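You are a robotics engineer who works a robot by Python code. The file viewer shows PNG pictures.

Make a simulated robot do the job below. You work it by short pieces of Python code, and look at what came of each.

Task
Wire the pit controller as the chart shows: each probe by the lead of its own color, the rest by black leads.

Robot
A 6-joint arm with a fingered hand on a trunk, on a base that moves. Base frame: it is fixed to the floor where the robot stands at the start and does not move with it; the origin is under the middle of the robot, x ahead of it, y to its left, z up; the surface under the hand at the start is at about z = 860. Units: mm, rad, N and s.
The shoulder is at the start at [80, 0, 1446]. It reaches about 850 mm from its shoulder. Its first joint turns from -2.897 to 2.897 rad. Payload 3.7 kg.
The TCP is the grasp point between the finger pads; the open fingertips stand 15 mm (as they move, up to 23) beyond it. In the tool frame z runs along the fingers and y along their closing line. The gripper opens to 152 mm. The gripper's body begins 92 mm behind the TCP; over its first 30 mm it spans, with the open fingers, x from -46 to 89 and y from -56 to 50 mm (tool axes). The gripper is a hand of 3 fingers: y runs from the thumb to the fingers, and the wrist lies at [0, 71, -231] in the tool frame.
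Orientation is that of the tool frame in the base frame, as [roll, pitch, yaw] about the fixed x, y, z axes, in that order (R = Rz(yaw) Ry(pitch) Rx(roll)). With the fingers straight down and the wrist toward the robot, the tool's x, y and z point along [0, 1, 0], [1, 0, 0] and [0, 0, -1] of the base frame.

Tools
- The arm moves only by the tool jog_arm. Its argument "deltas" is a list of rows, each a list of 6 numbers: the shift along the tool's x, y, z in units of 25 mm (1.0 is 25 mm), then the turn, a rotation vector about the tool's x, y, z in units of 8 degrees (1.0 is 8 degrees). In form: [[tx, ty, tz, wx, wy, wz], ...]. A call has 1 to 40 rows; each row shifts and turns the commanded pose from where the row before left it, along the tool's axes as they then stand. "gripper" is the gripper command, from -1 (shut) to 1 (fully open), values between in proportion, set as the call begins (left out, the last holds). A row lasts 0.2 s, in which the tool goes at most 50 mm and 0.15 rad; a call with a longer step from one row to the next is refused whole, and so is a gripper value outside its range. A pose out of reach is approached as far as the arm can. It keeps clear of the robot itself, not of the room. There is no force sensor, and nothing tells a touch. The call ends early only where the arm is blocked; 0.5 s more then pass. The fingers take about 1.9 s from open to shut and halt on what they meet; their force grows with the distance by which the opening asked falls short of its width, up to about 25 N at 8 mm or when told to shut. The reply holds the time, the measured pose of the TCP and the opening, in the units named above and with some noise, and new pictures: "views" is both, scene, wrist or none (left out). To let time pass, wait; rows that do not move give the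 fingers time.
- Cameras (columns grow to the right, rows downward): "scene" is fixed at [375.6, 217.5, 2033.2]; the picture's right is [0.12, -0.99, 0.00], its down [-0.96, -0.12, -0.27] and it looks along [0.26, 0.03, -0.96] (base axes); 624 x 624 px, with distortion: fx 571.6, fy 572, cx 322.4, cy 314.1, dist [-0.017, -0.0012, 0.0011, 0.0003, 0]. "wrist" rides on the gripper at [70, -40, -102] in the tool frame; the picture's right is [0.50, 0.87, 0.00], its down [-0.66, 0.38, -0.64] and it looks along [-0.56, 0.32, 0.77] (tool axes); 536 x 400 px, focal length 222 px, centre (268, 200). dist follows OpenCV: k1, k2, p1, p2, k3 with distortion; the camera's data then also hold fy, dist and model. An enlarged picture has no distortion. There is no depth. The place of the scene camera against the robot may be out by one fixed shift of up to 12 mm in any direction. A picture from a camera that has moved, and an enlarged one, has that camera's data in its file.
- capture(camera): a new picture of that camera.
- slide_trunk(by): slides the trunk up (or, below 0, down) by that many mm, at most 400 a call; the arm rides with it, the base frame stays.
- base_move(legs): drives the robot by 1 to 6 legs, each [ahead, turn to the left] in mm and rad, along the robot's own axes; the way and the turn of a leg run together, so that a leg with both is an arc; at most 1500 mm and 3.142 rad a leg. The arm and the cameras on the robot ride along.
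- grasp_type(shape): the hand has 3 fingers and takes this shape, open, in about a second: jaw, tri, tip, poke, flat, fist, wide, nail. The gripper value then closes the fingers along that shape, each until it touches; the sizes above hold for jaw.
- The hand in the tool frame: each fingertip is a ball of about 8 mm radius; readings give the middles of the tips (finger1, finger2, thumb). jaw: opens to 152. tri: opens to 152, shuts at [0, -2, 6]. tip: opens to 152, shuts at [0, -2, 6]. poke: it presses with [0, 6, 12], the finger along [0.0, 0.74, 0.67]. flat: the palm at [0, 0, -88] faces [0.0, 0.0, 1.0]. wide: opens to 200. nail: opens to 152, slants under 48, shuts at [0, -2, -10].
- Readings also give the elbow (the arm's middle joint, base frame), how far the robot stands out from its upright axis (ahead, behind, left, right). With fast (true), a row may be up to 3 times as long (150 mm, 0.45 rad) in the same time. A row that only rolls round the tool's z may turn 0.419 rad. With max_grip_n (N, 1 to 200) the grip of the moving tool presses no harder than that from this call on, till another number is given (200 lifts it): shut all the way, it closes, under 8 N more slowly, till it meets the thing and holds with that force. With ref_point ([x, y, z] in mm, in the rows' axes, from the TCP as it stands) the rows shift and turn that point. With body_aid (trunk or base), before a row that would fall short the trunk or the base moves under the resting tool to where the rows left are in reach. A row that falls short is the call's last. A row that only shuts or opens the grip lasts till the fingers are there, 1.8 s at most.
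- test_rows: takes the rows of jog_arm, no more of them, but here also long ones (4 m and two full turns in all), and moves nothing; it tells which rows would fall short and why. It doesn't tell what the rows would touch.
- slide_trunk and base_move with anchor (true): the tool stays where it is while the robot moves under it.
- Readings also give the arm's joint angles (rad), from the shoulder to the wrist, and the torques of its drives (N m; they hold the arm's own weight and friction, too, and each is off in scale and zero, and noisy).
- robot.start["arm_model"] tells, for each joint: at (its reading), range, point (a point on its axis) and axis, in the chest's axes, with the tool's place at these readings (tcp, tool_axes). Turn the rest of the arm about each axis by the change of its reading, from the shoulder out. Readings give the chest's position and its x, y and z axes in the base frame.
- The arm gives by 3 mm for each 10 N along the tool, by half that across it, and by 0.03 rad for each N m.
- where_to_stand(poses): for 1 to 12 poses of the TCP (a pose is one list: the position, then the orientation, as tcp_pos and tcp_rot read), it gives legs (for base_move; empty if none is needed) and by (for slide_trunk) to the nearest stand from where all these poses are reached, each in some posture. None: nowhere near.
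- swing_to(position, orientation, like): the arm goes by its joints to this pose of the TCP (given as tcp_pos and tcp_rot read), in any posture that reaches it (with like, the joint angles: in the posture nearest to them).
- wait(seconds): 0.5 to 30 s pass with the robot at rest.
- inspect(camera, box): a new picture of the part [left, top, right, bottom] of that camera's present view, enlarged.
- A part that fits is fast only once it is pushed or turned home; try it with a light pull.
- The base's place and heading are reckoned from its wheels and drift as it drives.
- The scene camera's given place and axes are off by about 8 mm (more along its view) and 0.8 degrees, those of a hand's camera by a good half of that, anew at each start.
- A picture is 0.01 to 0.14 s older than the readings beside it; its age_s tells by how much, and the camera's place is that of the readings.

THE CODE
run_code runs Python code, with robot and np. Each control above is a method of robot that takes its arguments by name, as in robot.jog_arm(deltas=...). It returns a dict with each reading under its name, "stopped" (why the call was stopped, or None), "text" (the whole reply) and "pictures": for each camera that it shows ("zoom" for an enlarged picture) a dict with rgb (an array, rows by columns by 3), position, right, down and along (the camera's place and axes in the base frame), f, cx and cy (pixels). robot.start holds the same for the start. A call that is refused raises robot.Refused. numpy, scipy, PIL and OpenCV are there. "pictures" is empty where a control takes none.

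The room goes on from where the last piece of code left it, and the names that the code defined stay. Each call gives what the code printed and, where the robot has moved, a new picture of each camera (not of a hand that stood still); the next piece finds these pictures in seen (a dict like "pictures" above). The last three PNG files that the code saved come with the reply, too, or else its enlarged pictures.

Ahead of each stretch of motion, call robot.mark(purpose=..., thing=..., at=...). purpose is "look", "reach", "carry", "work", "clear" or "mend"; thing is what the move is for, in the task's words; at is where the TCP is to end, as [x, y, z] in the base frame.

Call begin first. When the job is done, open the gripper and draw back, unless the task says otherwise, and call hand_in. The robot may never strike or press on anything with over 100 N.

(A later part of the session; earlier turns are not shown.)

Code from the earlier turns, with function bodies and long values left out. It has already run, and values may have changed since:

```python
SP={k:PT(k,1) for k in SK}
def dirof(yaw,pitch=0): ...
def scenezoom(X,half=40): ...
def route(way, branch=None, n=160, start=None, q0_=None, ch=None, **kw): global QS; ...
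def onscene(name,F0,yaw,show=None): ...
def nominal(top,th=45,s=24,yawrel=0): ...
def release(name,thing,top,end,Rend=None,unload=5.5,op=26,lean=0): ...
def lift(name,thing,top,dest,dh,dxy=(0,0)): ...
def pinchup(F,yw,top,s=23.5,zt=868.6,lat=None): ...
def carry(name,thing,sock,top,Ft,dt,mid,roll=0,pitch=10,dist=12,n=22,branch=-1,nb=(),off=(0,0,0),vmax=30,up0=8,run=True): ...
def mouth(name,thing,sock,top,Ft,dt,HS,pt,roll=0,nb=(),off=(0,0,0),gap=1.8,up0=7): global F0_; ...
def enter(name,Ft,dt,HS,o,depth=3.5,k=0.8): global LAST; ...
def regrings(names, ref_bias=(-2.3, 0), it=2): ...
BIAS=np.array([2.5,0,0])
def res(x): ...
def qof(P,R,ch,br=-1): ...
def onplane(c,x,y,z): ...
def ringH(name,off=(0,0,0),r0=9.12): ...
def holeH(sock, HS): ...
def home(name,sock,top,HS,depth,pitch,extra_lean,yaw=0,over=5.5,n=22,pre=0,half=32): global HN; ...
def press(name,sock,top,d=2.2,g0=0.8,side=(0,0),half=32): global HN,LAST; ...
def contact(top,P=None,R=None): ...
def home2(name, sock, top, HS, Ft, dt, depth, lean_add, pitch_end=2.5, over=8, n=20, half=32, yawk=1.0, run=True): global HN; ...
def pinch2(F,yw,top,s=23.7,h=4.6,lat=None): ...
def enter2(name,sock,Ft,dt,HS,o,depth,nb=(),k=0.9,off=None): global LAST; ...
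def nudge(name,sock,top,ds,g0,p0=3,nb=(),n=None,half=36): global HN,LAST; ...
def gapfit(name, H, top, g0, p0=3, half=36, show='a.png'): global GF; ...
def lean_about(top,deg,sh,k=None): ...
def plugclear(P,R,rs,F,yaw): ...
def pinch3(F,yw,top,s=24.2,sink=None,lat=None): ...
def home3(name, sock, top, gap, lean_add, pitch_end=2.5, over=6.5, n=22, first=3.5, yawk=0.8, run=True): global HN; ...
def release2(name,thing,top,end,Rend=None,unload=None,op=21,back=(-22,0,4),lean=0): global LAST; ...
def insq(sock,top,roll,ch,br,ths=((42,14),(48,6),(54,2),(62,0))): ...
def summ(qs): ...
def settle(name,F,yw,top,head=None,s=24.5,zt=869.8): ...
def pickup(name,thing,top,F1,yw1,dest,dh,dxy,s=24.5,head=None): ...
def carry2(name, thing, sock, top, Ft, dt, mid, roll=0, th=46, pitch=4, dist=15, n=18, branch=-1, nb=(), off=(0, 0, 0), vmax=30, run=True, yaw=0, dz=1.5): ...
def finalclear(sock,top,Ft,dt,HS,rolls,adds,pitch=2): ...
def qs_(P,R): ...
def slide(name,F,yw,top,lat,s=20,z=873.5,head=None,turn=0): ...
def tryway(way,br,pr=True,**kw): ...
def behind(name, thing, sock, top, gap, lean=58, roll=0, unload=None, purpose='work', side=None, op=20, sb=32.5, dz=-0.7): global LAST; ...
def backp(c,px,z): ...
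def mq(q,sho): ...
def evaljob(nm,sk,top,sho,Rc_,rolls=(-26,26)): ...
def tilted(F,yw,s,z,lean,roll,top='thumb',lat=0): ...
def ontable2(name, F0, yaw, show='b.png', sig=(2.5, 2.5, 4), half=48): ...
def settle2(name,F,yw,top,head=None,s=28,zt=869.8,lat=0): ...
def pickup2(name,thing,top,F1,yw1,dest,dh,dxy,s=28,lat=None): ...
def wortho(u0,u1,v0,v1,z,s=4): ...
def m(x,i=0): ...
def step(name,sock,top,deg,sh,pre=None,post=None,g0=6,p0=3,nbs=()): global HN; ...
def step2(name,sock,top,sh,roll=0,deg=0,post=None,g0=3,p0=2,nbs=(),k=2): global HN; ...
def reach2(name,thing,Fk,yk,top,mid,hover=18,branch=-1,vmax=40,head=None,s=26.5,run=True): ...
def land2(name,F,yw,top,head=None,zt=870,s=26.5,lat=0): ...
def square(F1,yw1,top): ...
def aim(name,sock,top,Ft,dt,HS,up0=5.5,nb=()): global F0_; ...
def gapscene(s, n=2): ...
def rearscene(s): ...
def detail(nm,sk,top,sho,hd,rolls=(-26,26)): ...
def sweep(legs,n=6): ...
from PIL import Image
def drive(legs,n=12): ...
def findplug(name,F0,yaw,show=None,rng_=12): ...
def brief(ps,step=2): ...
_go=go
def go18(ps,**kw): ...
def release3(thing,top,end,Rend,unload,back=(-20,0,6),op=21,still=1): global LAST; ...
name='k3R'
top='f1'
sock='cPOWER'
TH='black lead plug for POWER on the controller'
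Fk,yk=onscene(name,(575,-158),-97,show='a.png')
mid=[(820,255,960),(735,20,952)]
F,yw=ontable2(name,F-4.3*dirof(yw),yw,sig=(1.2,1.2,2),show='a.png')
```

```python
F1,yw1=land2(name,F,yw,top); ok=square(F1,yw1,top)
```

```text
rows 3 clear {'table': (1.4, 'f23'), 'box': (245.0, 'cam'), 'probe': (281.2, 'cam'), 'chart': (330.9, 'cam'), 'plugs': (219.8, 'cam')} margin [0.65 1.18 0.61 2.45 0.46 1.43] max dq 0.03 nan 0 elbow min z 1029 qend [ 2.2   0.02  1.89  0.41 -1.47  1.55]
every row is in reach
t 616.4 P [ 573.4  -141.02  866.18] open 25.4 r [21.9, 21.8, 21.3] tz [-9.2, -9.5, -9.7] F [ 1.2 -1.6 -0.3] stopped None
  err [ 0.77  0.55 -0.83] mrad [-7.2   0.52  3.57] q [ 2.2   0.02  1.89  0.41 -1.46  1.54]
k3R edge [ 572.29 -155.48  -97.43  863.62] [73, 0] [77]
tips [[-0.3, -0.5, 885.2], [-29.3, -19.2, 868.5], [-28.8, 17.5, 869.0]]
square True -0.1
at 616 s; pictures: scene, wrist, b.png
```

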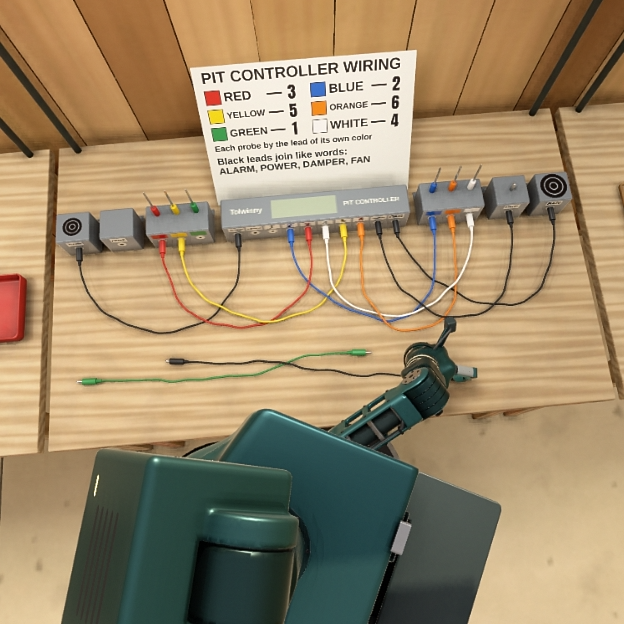

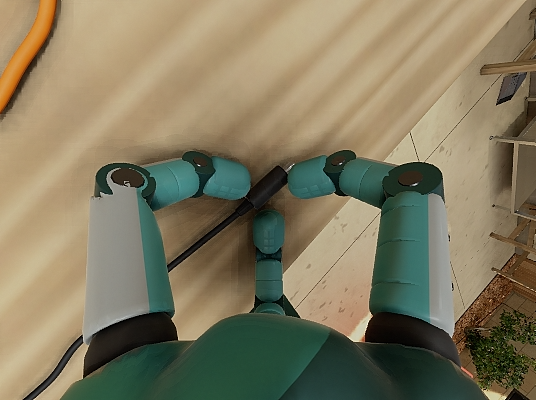

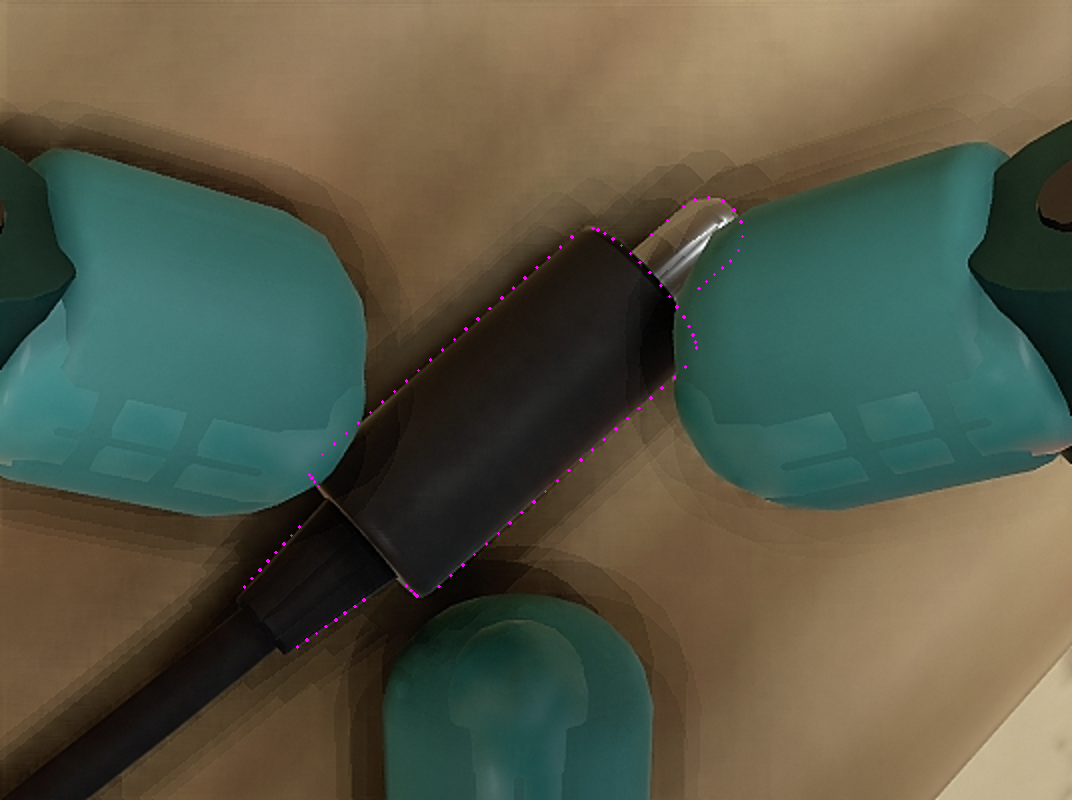

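```python
r_=pickup2(name,TH,top,F1,yw1,SP[sock]-[45,0,0],7,(12,6),s=26.0)
if r_: Ft,dt=r_
```

```text
shift [ 0.79 -0.6   0.  ] sink 1.8
t 617.6 P [ 574.05 -142.39  866.17] open 11.7 r [11.5, 14.3, 14.8] tz [-12.1, -10.3, -9.9] F [-0.8  0.5  3. ] stopped None
tip z [882.4  870.97 870.99] top r 11.5
rows 4 clear {'table': (2.1, 'thumb3'), 'box': (241.2, 'cam'), 'probe': (270.8, 'cam'), 'chart': (318.5, 'cam'), 'plugs': (217.9, 'cam')} margin [0.66 1.18 0.57 2.43 0.42 1.43] max dq 0.06 nan 0 elbow min z 1029 qend [ 2.19  0.03  1.99  0.44 -1.59  1.48]
every row is in reach
t 618.9 P [ 585.38 -136.79  899.12] open 12.6 r [11.5, 14.7, 14.8] tz [-10.9, -10.3, -9.9] F [-1.   0.5  1. ] stopped None
  err [-0.67 -0.4  -0.05] mrad [ 2.85 -2.13 -3.37] q [ 2.19  0.04  1.99  0.44 -1.58  1.48]
k3R coarse [-0.68 -0.14  1.91  0.7   0.84] 58 edge [-0.49 -0.31  1.8   0.72 -0.96] inl 53 [55] | s 24.8 yaw -90.1 pitch -4.0 th_rel 36.0 yaw_rel 0.7
at 619 s; pictures: scene, wrist, a.png
```

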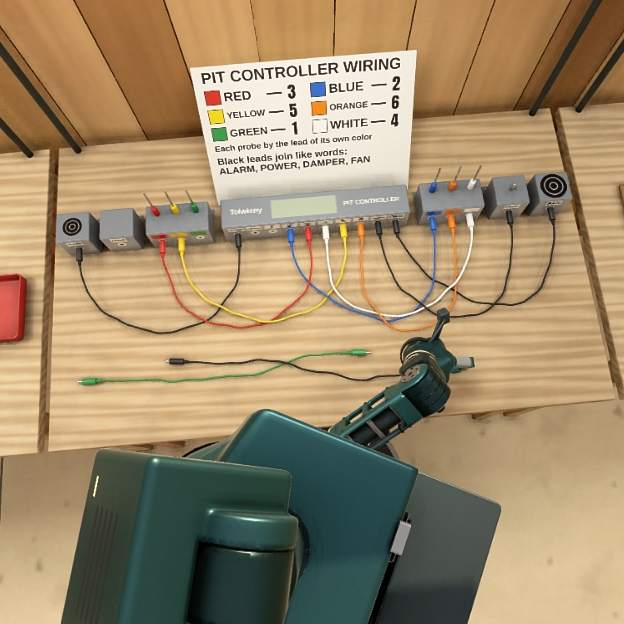

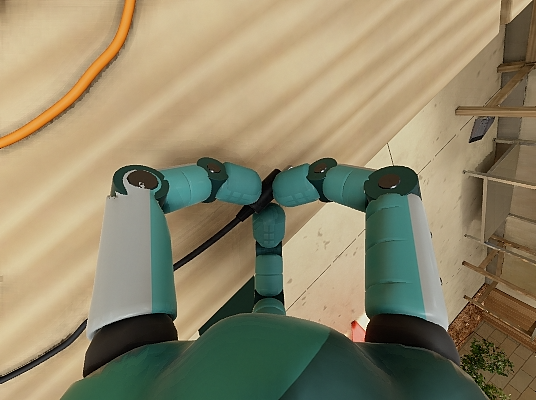

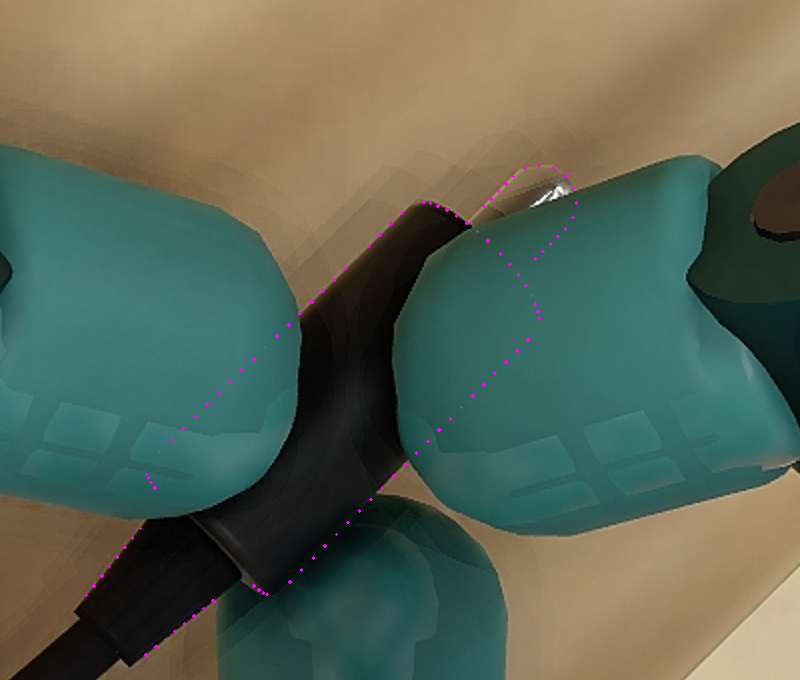

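```python
mid=[((640,-70,985),None),((740,90,1005),None),((812,195,950),None)]
for roll in (26,-26):
    carry2(name,TH,sock,top,Ft,dt,mid,roll=roll,th=42,pitch=2,dist=14,branch=-1,nb=('c1',),dz=1.2,run=False); print(np.round(QS[::20],2))
    Fe,de=nominal(top,42,25,0); finalclear(sock,top,Fe,de,SP[sock]-BIAS,(roll,),(0,8,14,18),pitch=1.5)
```

```text
pre [872.07 222.16 899.21] 49.9
[(585, -137, 899, 32), (602, -118, 935, 37), (642, -67, 986, 46), (689, 7, 1000, 51), (735, 82, 1005, 56), (779, 154, 983, 56), (826, 206, 932, 53), (865, 221, 900, 50)]
rows 22 clear {'table': (16.2, 'f23'), 'box': (14.4, 'f14'), 'probe': (123.2, 'thumb3'), 'chart': (103.9, 'f17'), 'plugs': (16.5, 'thumb2')} margin [0.66 0.98 0.2  1.75 0.3  1.52] max dq 0.14 nan 0 elbow min z 1026 qend [ 1.48  0.24  1.45  1.11 -1.66  0.64]
every row is in reach
[[ 2.19  0.04  1.99  0.44 -1.59  1.48]
 [ 2.2  -0.06  2.23  0.62 -1.63  1.34]
 [ 2.17 -0.11  2.33  0.76 -1.66  1.21]
 [ 2.09 -0.16  2.36  0.88 -1.68  1.1 ]
 [ 1.96 -0.17  2.35  0.98 -1.69  0.99]
 [ 1.82 -0.14  2.27  1.04 -1.7   0.89]
 [ 1.67 -0.07  2.08  1.09 -1.7   0.8 ]
 [ 1.56  0.06  1.8   1.11 -1.7   0.71]]
26 0 lean 49.4 top -12.8 table (16.2, 'f23') plugs (3.5, 'thumb3') q [ 1.1  -1.63  0.63]
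26 8 lean 56.1 top -7.3 table (10.6, 'f27') plugs (0.9, 'thumb3') q [ 1.14 -1.51  0.52]
26 14 lean 61.3 top -3.1 table (5.8, 'f27') plugs (-1.3, 'thumb3') q [ 1.18 -1.41  0.43]
26 18 lean 64.7 top -0.2 table (2.7, 'f27') plugs (-2.7, 'thumb3') q [ 1.22 -1.35  0.35]
pre [872.07 224.37 899.21] 49.9
[(585, -137, 899, 32), (600, -121, 930, 39), (634, -78, 982, 51), (679, -10, 997, 57), (723, 64, 1004, 60), (768, 136, 993, 61), (813, 195, 949, 56), (854, 222, 903, 50)]
rows 23 clear {'table': (16.2, 'thumb3'), 'box': (14.4, 'f14'), 'probe': (92.7, 'f17'), 'chart': (103.9, 'f17'), 'plugs': (12.8, 'thumb1')} margin [0.67 0.95 0.12 2.42 0.38 1.52] max dq 0.11 nan 0 elbow min z 1026 qend [ 1.01  0.18  1.74  0.13 -1.59  0.88]
every row is in reach
[[ 2.19  0.04  1.99  0.44 -1.59  1.48]
 [ 2.05 -0.07  2.25  0.37 -1.6   1.34]
 [ 1.88 -0.14  2.37  0.3  -1.61  1.22]
 [ 1.69 -0.18  2.43  0.25 -1.62  1.12]
 [ 1.48 -0.2   2.45  0.21 -1.62  1.03]
 [ 1.29 -0.17  2.41  0.17 -1.62  0.96]
 [ 1.14 -0.1   2.26  0.15 -1.63  0.92]
 [ 1.04  0.01  2.04  0.13 -1.63  0.89]]
-26 0 lean 49.4 top -12.8 table (16.2, 'thumb3') plugs (0.2, 'thumb4') q [ 0.13 -1.57  0.87]
-26 8 lean 56.1 top -7.3 table (10.6, 'thumb7') plugs (2.8, 'thumb2') q [ 0.15 -1.43  0.77]
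-26 14 lean 61.3 top -3.1 table (5.8, 'thumb7') plugs (4.3, 'thumb2') q [ 0.17 -1.3   0.68]
-26 18 lean 64.7 top -0.2 table (2.7, 'thumb7') plugs (5.4, 'thumb2') q [ 0.2  -1.22  0.62]
at 619 s; pictures: scene, wrist
```

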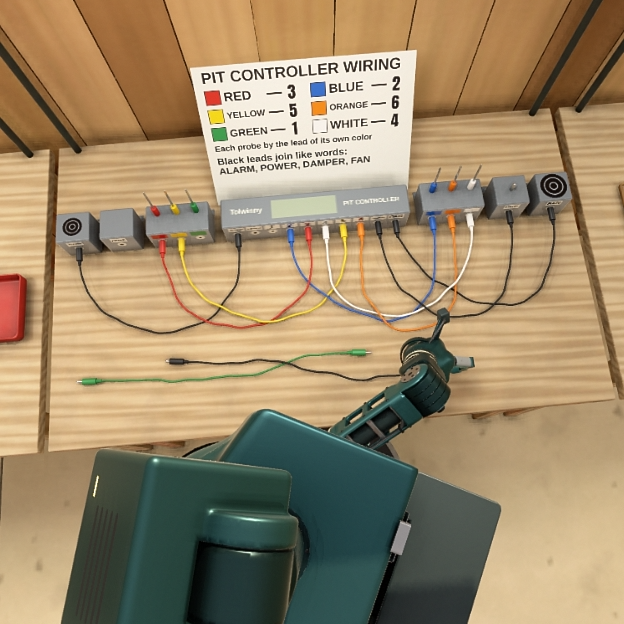

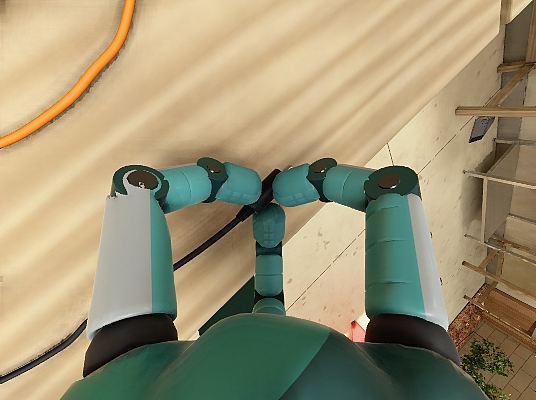

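```python
mid=[((640,-70,985),None),((740,90,1005),None),((812,192,950),None)]
r_=carry2(name,TH,sock,top,Ft,dt,mid,roll=-25,th=41,pitch=5,dist=13,branch=-1,nb=('c1',),dz=1.2,n=16,run=True)
if r_: Ft,dt,HS=r_; print(HS-SP[sock])
```

```text
pre [873.03 224.24 897.12] 51.4
[(585, -137, 899, 32), (600, -121, 930, 39), (635, -77, 982, 51), (679, -9, 997, 57), (724, 65, 1004, 61), (769, 136, 992, 62), (814, 194, 948, 58), (855, 222, 901, 51)]
rows 23 clear {'table': (13.5, 'thumb7'), 'box': (14.7, 'f13'), 'probe': (94.5, 'f17'), 'chart': (104.9, 'f13'), 'plugs': (12.4, 'thumb1')} margin [0.67 0.94 0.12 2.42 0.42 1.52] max dq 0.11 nan 0 elbow min z 1026 qend [ 1.01  0.16  1.75  0.14 -1.54  0.88]
every row is in reach
t 624.0 P [872.07 223.69 896.16] open 9.5 r [5.9, 13.8, 14.8] tz [-15.3, -10.2, -9.9] F [ 0.6  0.2 -0.4] stopped None
  err [-0.96 -0.55 -0.97] mrad [-2.56 -1.81  3.52] q [ 1.01  0.15  1.75  0.14 -1.53  0.87]
k3R coarse [  1.08  -0.53   0.38   0.27 -10.12] 66 edge [ 0.86 -0.91  0.34  1.26 -9.96] inl 57 [57] | s 26.5 yaw -0.1 pitch -0.2 th_rel 45.9 yaw_rel 2.0
r [ 5.8 13.8 14.8]
rings [('cPOWER', 120)] off [-2.38 -1.47  1.22  0.  ] sd [0.4  0.51 0.32 8.  ] radii [9.12]
tip-hole [-14.44  -0.13  -4.92]
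top gap at flush by pitch [(0, 51.7, -3.3), (6, 57.2, 0.2), (12, 62.8, 3.5), (18, 68.4, 6.7)]
[-2.39 -1.47  1.22]
at 624 s; pictures: scene, wrist, a.png
```

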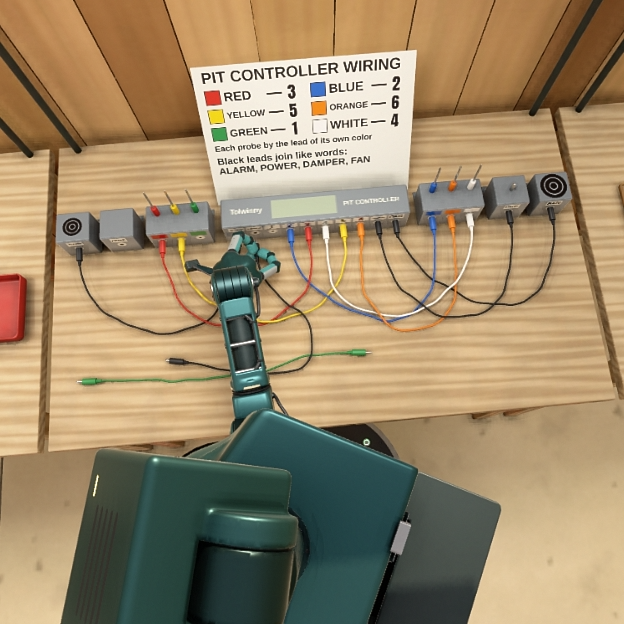

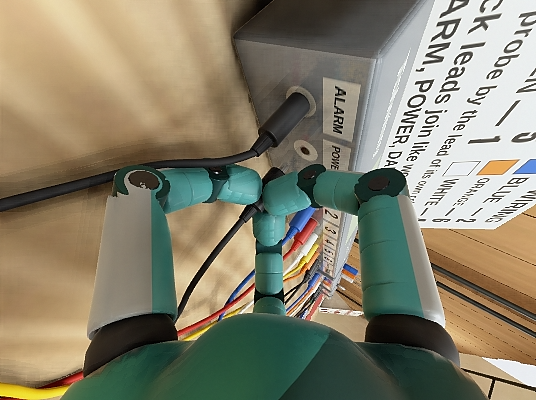

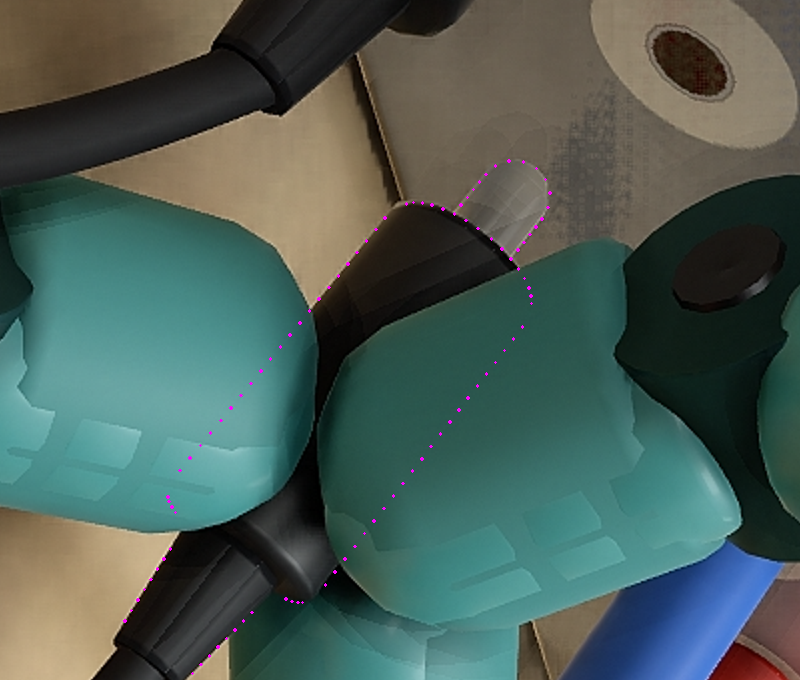

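```python
finalclear(sock,top,Ft,dt,HS,(-25,-21),(0,6,10),pitch=1.5)
r_=mouth(name,TH,sock,top,Ft,dt,HS,3,roll=-24,nb=(),off=HS-SP[sock],up0=5.3,gap=2.6)
if r_: Ft,dt,HS,o=r_
cs=scenezoom(SP[sock]+[-8,0,0],14); Image.fromarray(cs['rgb']).resize((936,936),Image.BICUBIC).save('b.png')
```

```text
-25 0 lean 53.1 top -2.4 table (14.2, 'thumb7') plugs (0.6, 'thumb2') q [ 0.14 -1.49  0.85]
-25 6 lean 58.2 top 1.5 table (9.4, 'thumb7') plugs (2.2, 'thumb2') q [ 0.15 -1.37  0.78]
-25 10 lean 61.7 top 4.2 table (6.2, 'thumb7') plugs (3.2, 'thumb2') q [ 0.17 -1.28  0.72]
-21 0 lean 51.6 top -2.4 table (17.4, 'thumb3') plugs (-0.8, 'thumb4') q [ 0.22 -1.49  0.84]
-21 6 lean 57.0 top 1.6 table (13.0, 'thumb7') plugs (0.7, 'thumb2') q [ 0.24 -1.37  0.76]
-21 10 lean 60.6 top 4.2 table (9.8, 'thumb7') plugs (1.7, 'thumb2') q [ 0.25 -1.29  0.7 ]
rows 4 clear {'table': (12.3, 'thumb7'), 'box': (9.3, 'f14'), 'probe': (92.6, 'f17'), 'chart': (98.8, 'f17'), 'plugs': (5.3, 'thumb2')} margin [1.84 1.29 0.81 2.71 0.48 2.13] max dq 0.04 nan 0 elbow min z 1036 qend [ 1.02  0.15  1.73  0.16 -1.46  0.85]
every row is in reach
t 625.2 P [884.43 223.12 899.17] open 7.6 r [3.9, 13.8, 13.3] tz [-16.4, -9.2, -9.0] F [-1.2 -0.2 -0.4] stopped None
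  err [ 0.64 -0.6  -0.48] mrad [-5.77  2.63 -0.02] q [ 1.02  0.16  1.73  0.15 -1.46  0.85]
k3R coarse [-0.    0.75  0.51 -2.65  3.96] 64 edge [ 0.28 -0.24 -0.53 -0.94  6.05] inl 51 [52] | s 25.1 yaw 1.7 pitch 8.7 th_rel 39.9 yaw_rel 1.0
rings [('cPOWER', 101)] off [-1.87 -0.65  1.72  0.  ] sd [0.43 0.59 0.37 8.  ] radii [9.12]
tip-hole [-2.54 -0.81  1.61] across the view -2.11 top gap now 12.0
at 625 s; pictures: scene, wrist, a.png, b.png
```

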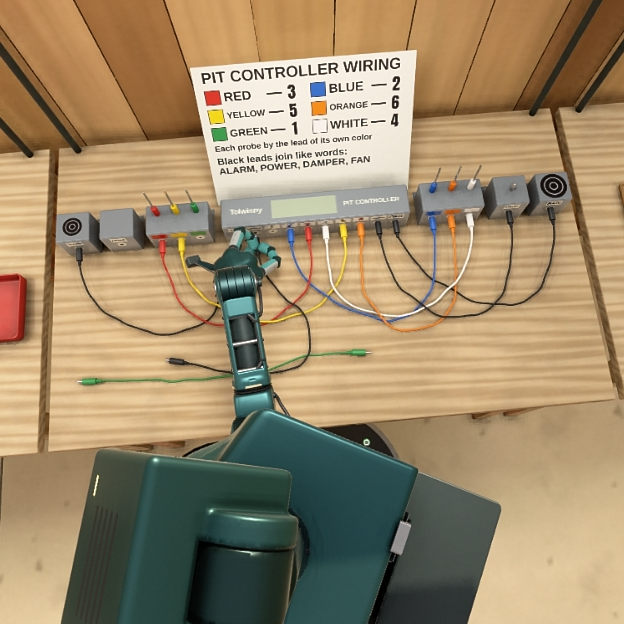

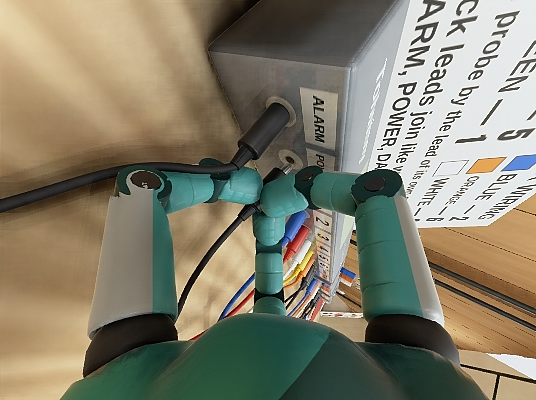

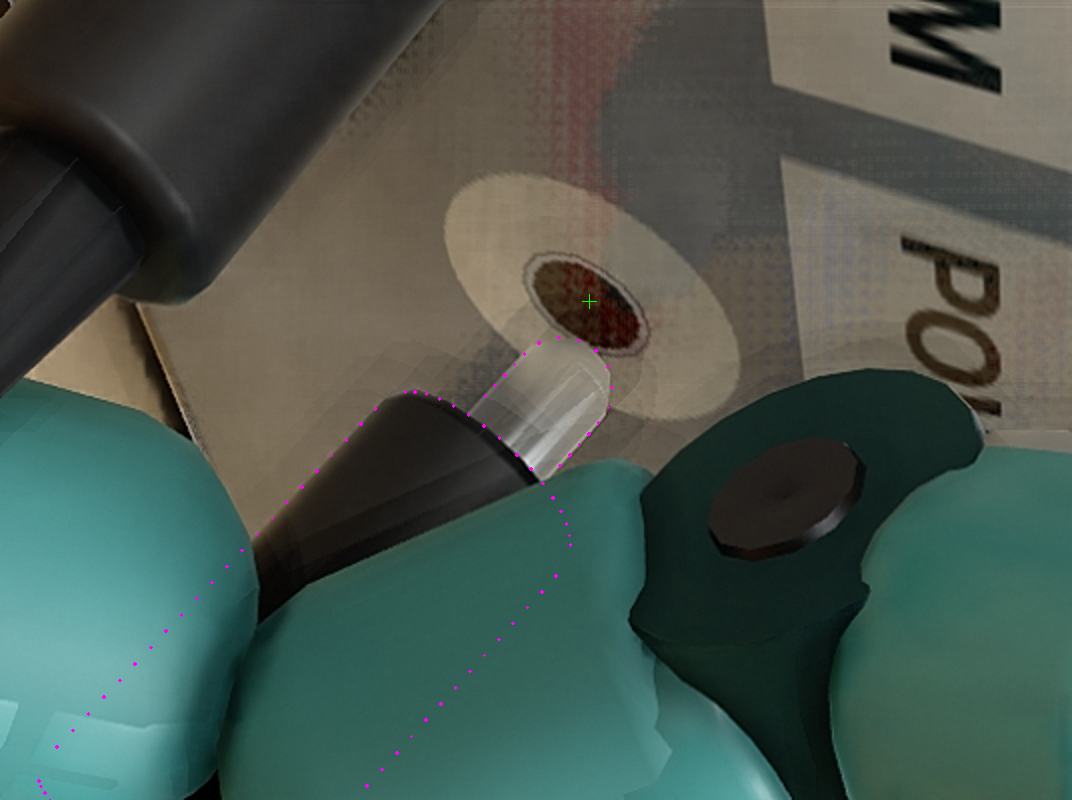

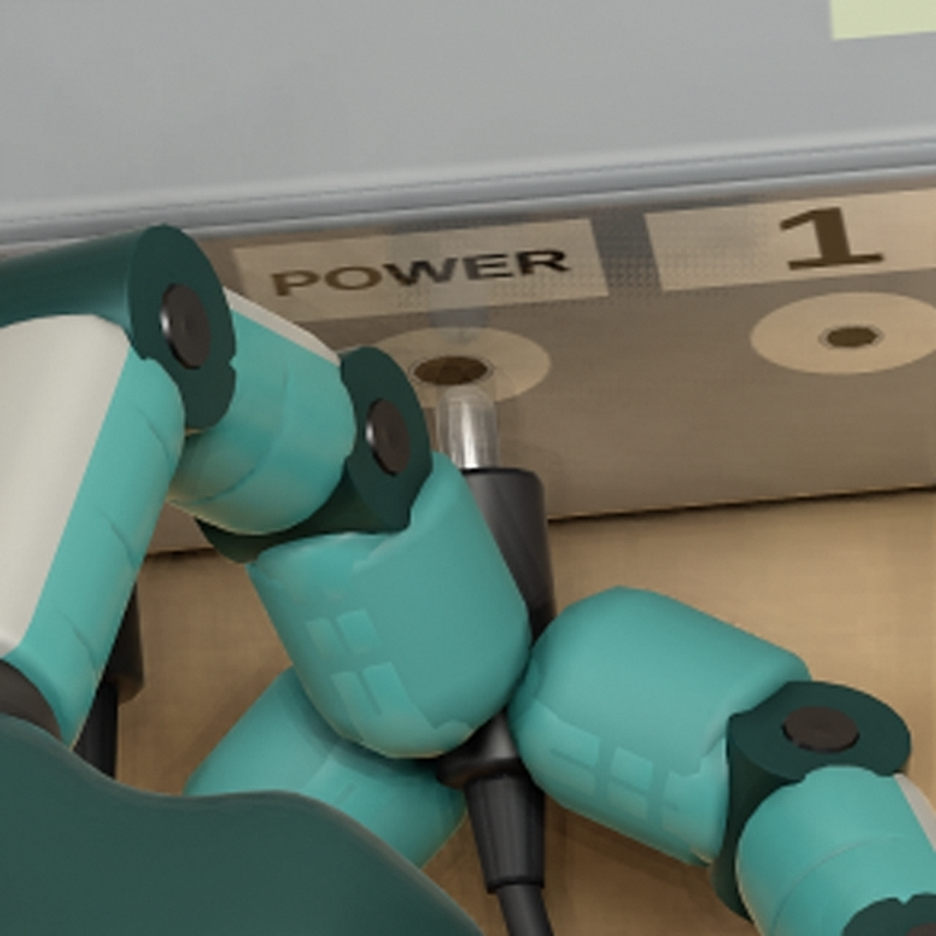

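```python
HN=HS; x=step(name,sock,top,0.5,[6.3,0,0.2],pre=[0,0.9,-1.7],post=[0.8,0,1.8],g0=5.5,p0=6,nbs=('cALARM',))
cs=scenezoom(SP[sock]+[-8,0,0],14); Image.fromarray(cs['rgb']).resize((800,800),Image.BICUBIC).save('b.png')
```

```text
rows 4 clear {'table': (11.8, 'thumb7'), 'box': (2.9, 'f14'), 'probe': (88.3, 'f17'), 'chart': (91.7, 'f17'), 'plugs': (3.1, 'thumb3')} margin [1.84 1.31 0.84 2.71 0.55 2.15] max dq 0.01 nan 0 elbow min z 1038 qend [ 1.02  0.17  1.7   0.15 -1.45  0.84]
every row is in reach
t 626.5 P [888.48 223.39 897.29] open 5.5 r [1.7, 13.8, 12.9] tz [-16.0, -9.2, -9.1] F [-5.  -0.1 -3. ] stopped None
  err [-3.03 -0.64 -2.18] mrad [ 8.89  5.4  -0.99] q [ 1.03  0.17  1.7   0.16 -1.45  0.84]
dF [-3.87  0.19 -2.58]
ring inl 76 r 9.39 moved [ 0.84 -0.17 -0.46]
k3R gap 7.3 yaw 2.5 pitch 9.2 45 [45] tips [[-23.0, 7.3, 14.6], [-25.5, -7.5, 9.9], [-24.6, 13.4, 0.5]] top gap 8.2 lean 54.0
tcp-hole [-21.69   0.94  -1.06] neighbours now [(5.9, 'thumb2')] at flush [(3.0, 'thumb2')]
at 626 s; pictures: scene, wrist, a.png, b.png
```

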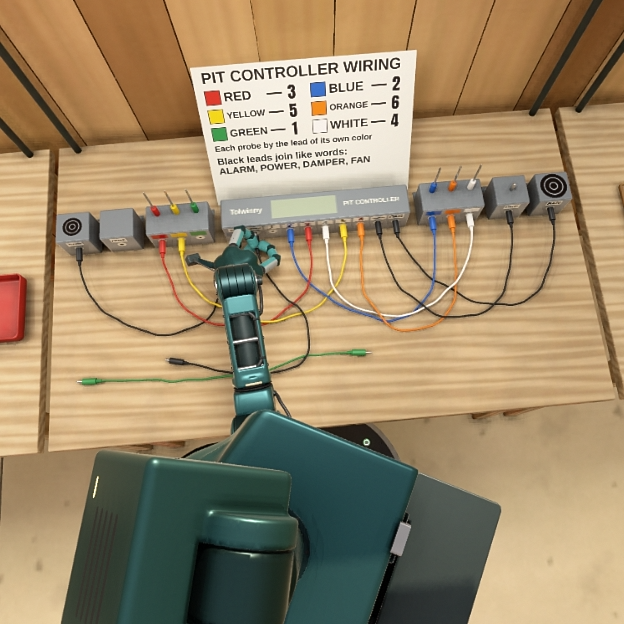

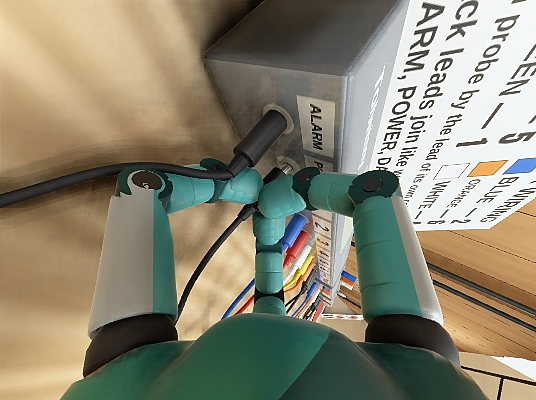

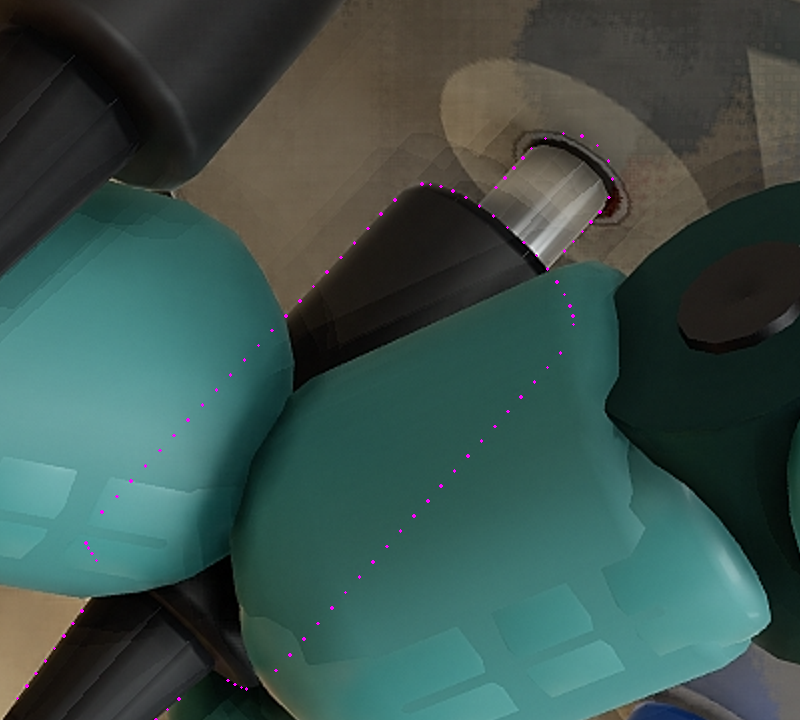

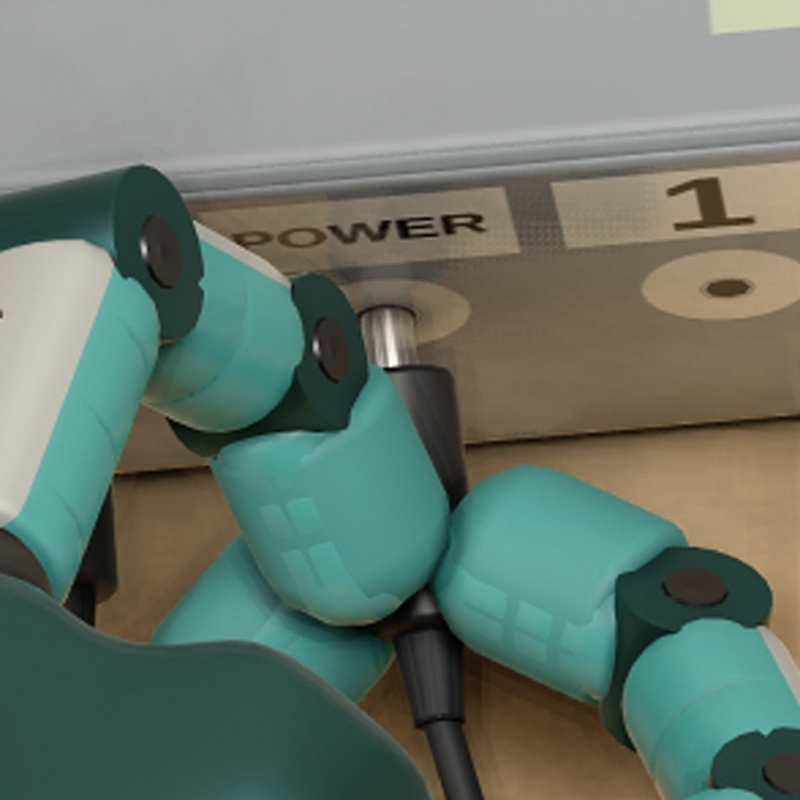

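```python
x=step2(name,sock,top,[2.0,1.0,4.2],g0=5.5,p0=4,nbs=('cALARM',))
```

```text
rows 2 clear {'table': (12.2, 'thumb7'), 'box': (4.8, 'f14'), 'probe': (89.4, 'f17'), 'chart': (92.6, 'f17'), 'plugs': (1.1, 'thumb3')} margin [1.84 1.32 0.85 2.7  0.54 2.15] max dq 0.01 nan 0 elbow min z 1037 qend [ 1.02  0.17  1.71  0.16 -1.46  0.85]
every row is in reach
t 627.1 P [889.46 225.38 900.02] open 4.9 r [0.8, 13.9, 12.9] tz [-17.6, -7.8, -9.1] F [-4.4 -2.4 -6.4] stopped None
  err [-1.01  0.99 -1.47] mrad [ 0.91  3.74 -1.88] q [ 1.02  0.17  1.7   0.16 -1.46  0.85]
dF [-3.26 -2.19 -6.01]
ring inl 87 r 9.36 moved [2.52 0.35 0.52]
k3R gap 7.1 yaw -0.2 pitch 5.5 44 [44] tips [[-26.0, 8.1, 15.2], [-25.3, -7.9, 8.4], [-25.3, 13.5, 0.7]] top gap 9.3 lean 53.8
tcp-hole [-21.73   2.59   1.15] neighbours now [(3.1, 'thumb2')] at flush [(0.5, 'thumb2')]
at 627 s; pictures: scene, wrist, a.png
```

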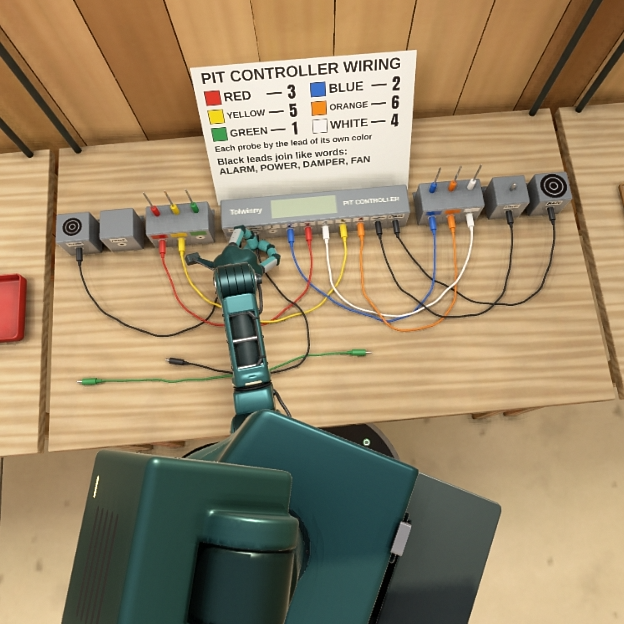

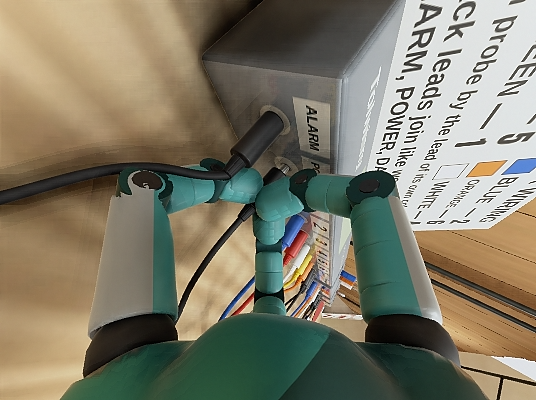

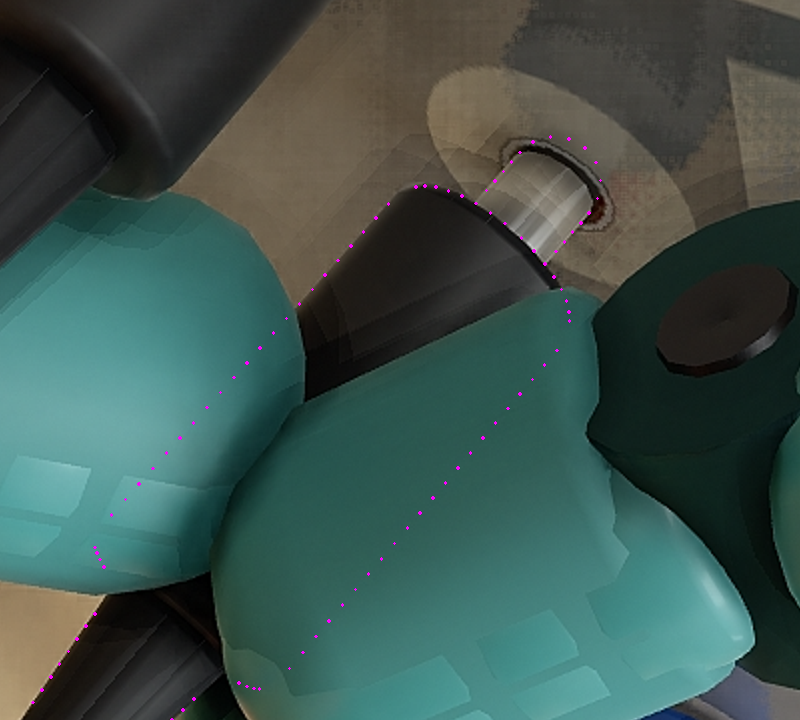

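```python
x=step2(name,sock,top,[4.5,-0.2,1.6],g0=4,p0=3,nbs=('cALARM',))
```

```text
rows 2 clear {'table': (15.1, 'thumb7'), 'box': (1.7, 'f14'), 'probe': (86.9, 'cam'), 'chart': (88.9, 'f17'), 'plugs': (-0.8, 'thumb4')} margin [1.84 1.33 0.86 2.7  0.54 2.15] max dq 0.01 nan 0 elbow min z 1038 qend [ 1.02  0.19  1.7   0.16 -1.47  0.85]
every row is in reach
t 628.0 P [892.72 225.4  901.36] open 4.8 r [0.4, 13.9, 14.3] tz [-17.4, -7.8, -7.9] F [-8.9 -1.5 -6.7] stopped None
  err [-1.25  0.22 -0.27] mrad [-1.37  0.27 -0.5 ] q [ 1.02  0.19  1.7   0.16 -1.46  0.85]
dF [-7.74 -1.27 -6.34]
ring inl 69 r 9.3 moved [ 1.51  0.3  -0.5 ]
k3R gap 5.0 yaw 0.2 pitch 2.6 42 [44] tips [[-26.2, 7.6, 14.4], [-24.6, -7.9, 8.4], [-23.5, 14.3, -1.0]] top gap 6.6 lean 53.8
tcp-hole [-18.48   2.31   2.99] neighbours now [(1.5, 'thumb3')] at flush [(-0.7, 'thumb2')]
at 628 s; pictures: scene, wrist, a.png
```

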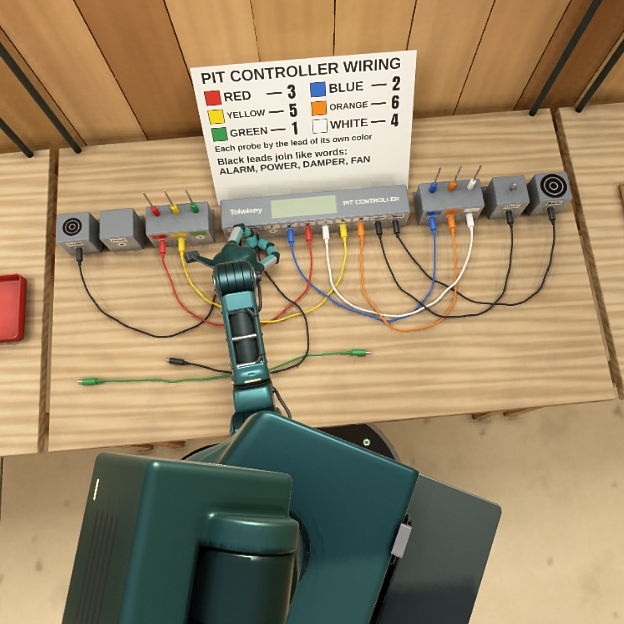

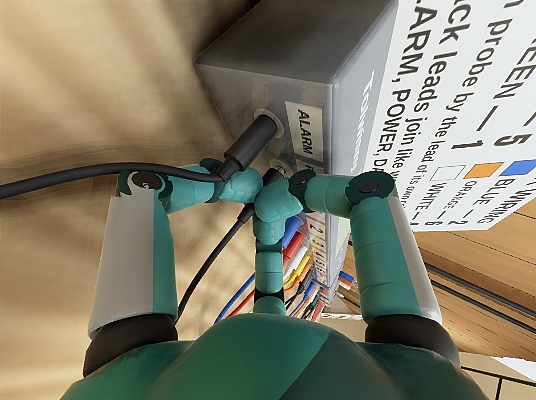

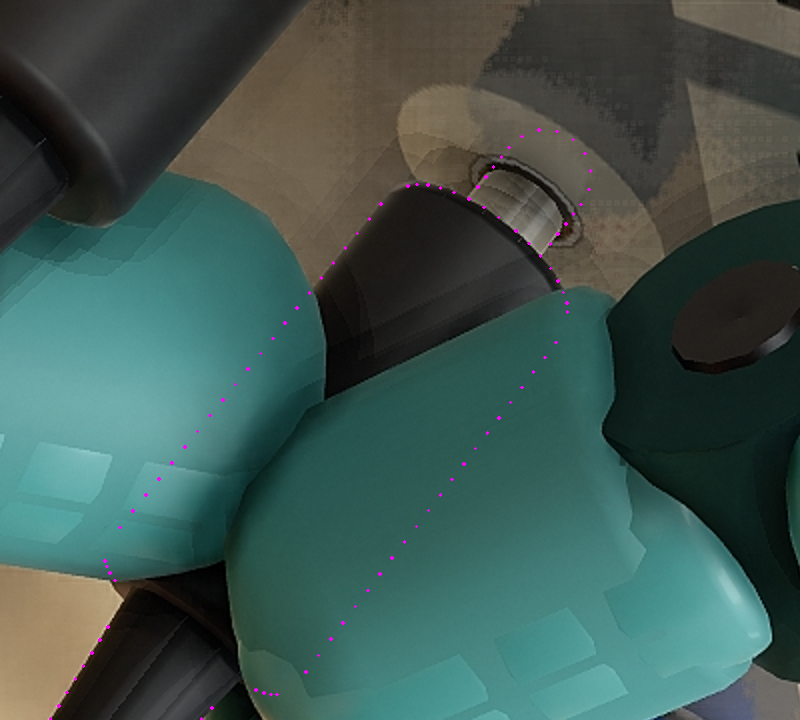

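```python
x=step2(name,sock,top,[6.0,-0.2,0.0],deg=3,roll=-1.5,g0=2,p0=2,nbs=('cALARM',))
```

```text
rows 2 clear {'table': (12.3, 'thumb7'), 'box': (-0.4, 'f14'), 'probe': (84.9, 'f17'), 'chart': (87.9, 'f17'), 'plugs': (-0.4, 'thumb2')} margin [1.84 1.33 0.87 2.7  0.54 2.15] max dq 0.03 nan 0 elbow min z 1039 qend [ 1.02  0.17  1.68  0.14 -1.4   0.82]
every row is in reach
t 628.7 P [896.79 224.14 900.91] open 4.8 r [1.6, 13.9, 14.3] tz [-19.1, -7.8, -7.9] F [-12.7  -1.2  -6.3] stopped None
  err [-1.67 -1.2  -0.4 ] mrad [ 4.41  9.08 -5.  ] q [ 1.02  0.17  1.69  0.14 -1.41  0.82]
dF [-11.55  -0.95  -5.89]
ring inl 67 r 9.2 moved [ 1.86 -0.01  0.43]
k3R gap 4.2 yaw 2.1 pitch 4.8 40 [42] tips [[-25.0, 7.6, 14.1], [-21.7, -8.2, 8.2], [-20.2, 13.6, -1.8]] top gap 5.7 lean 56.4
tcp-hole [-14.77   1.05   2.12] neighbours now [(2.3, 'thumb2')] at flush [(1.2, 'thumb2')]
at 629 s; pictures: scene, wrist, a.png
```

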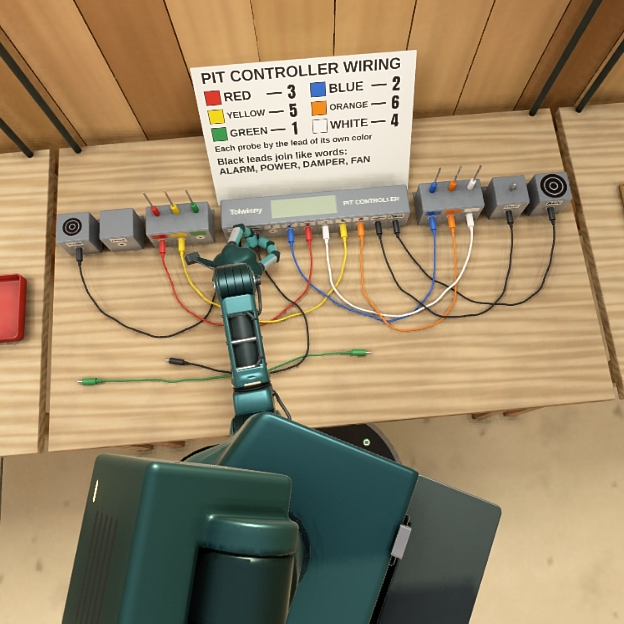

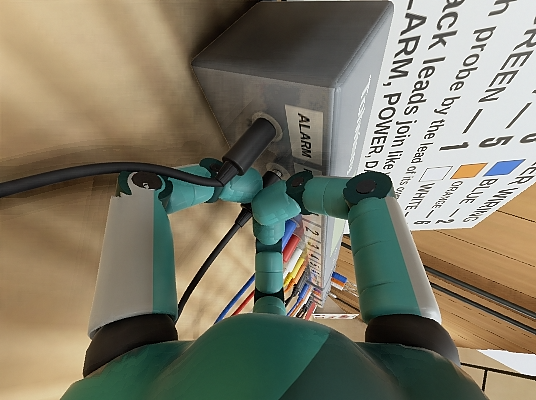

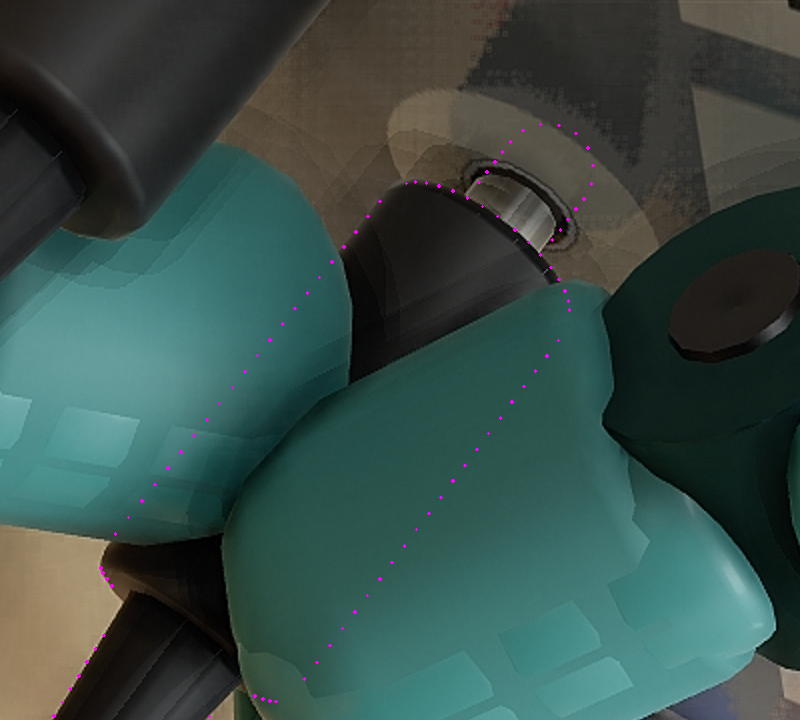

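```python
go=go18
try: x=step2(name,sock,top,[0.8,1.1,2.0],g0=3.5,p0=2,nbs=('cALARM',))
finally: go=_go
```

```text
rows 2 clear {'table': (12.6, 'thumb7'), 'box': (0.7, 'f14'), 'probe': (85.6, 'f17'), 'chart': (88.2, 'f17'), 'plugs': (-1.2, 'thumb2')} margin [1.84 1.33 0.88 2.72 0.59 2.18] max dq 0.0 nan 0 elbow min z 1039 qend [ 1.02  0.18  1.68  0.14 -1.41  0.82]
every row is in reach
t 629.2 P [897.24 224.22 900.89] open 4.1 r [1.9, 13.9, 14.3] tz [-19.8, -7.8, -7.9] F [-13.6  -2.4  -8.1] stopped None
  err [-0.35 -1.01 -2.03] mrad [-1.41  1.59 -0.2 ] q [ 1.02  0.17  1.68  0.14 -1.41  0.82]
dF [-12.45  -2.12  -7.74]
ring inl 64 r 9.26 moved [ 1.49 -0.03  0.04]
k3R gap 4.2 yaw 2.3 pitch 5.3 42 [44] tips [[-25.2, 8.1, 14.3], [-21.2, -8.1, 8.3], [-19.8, 13.7, -1.7]] top gap 5.6 lean 56.3
tcp-hole [-14.31   1.17   2.05] neighbours now [(2.1, 'thumb2')] at flush [(1.1, 'thumb2')]
at 629 s; pictures: scene, wrist, a.png
```

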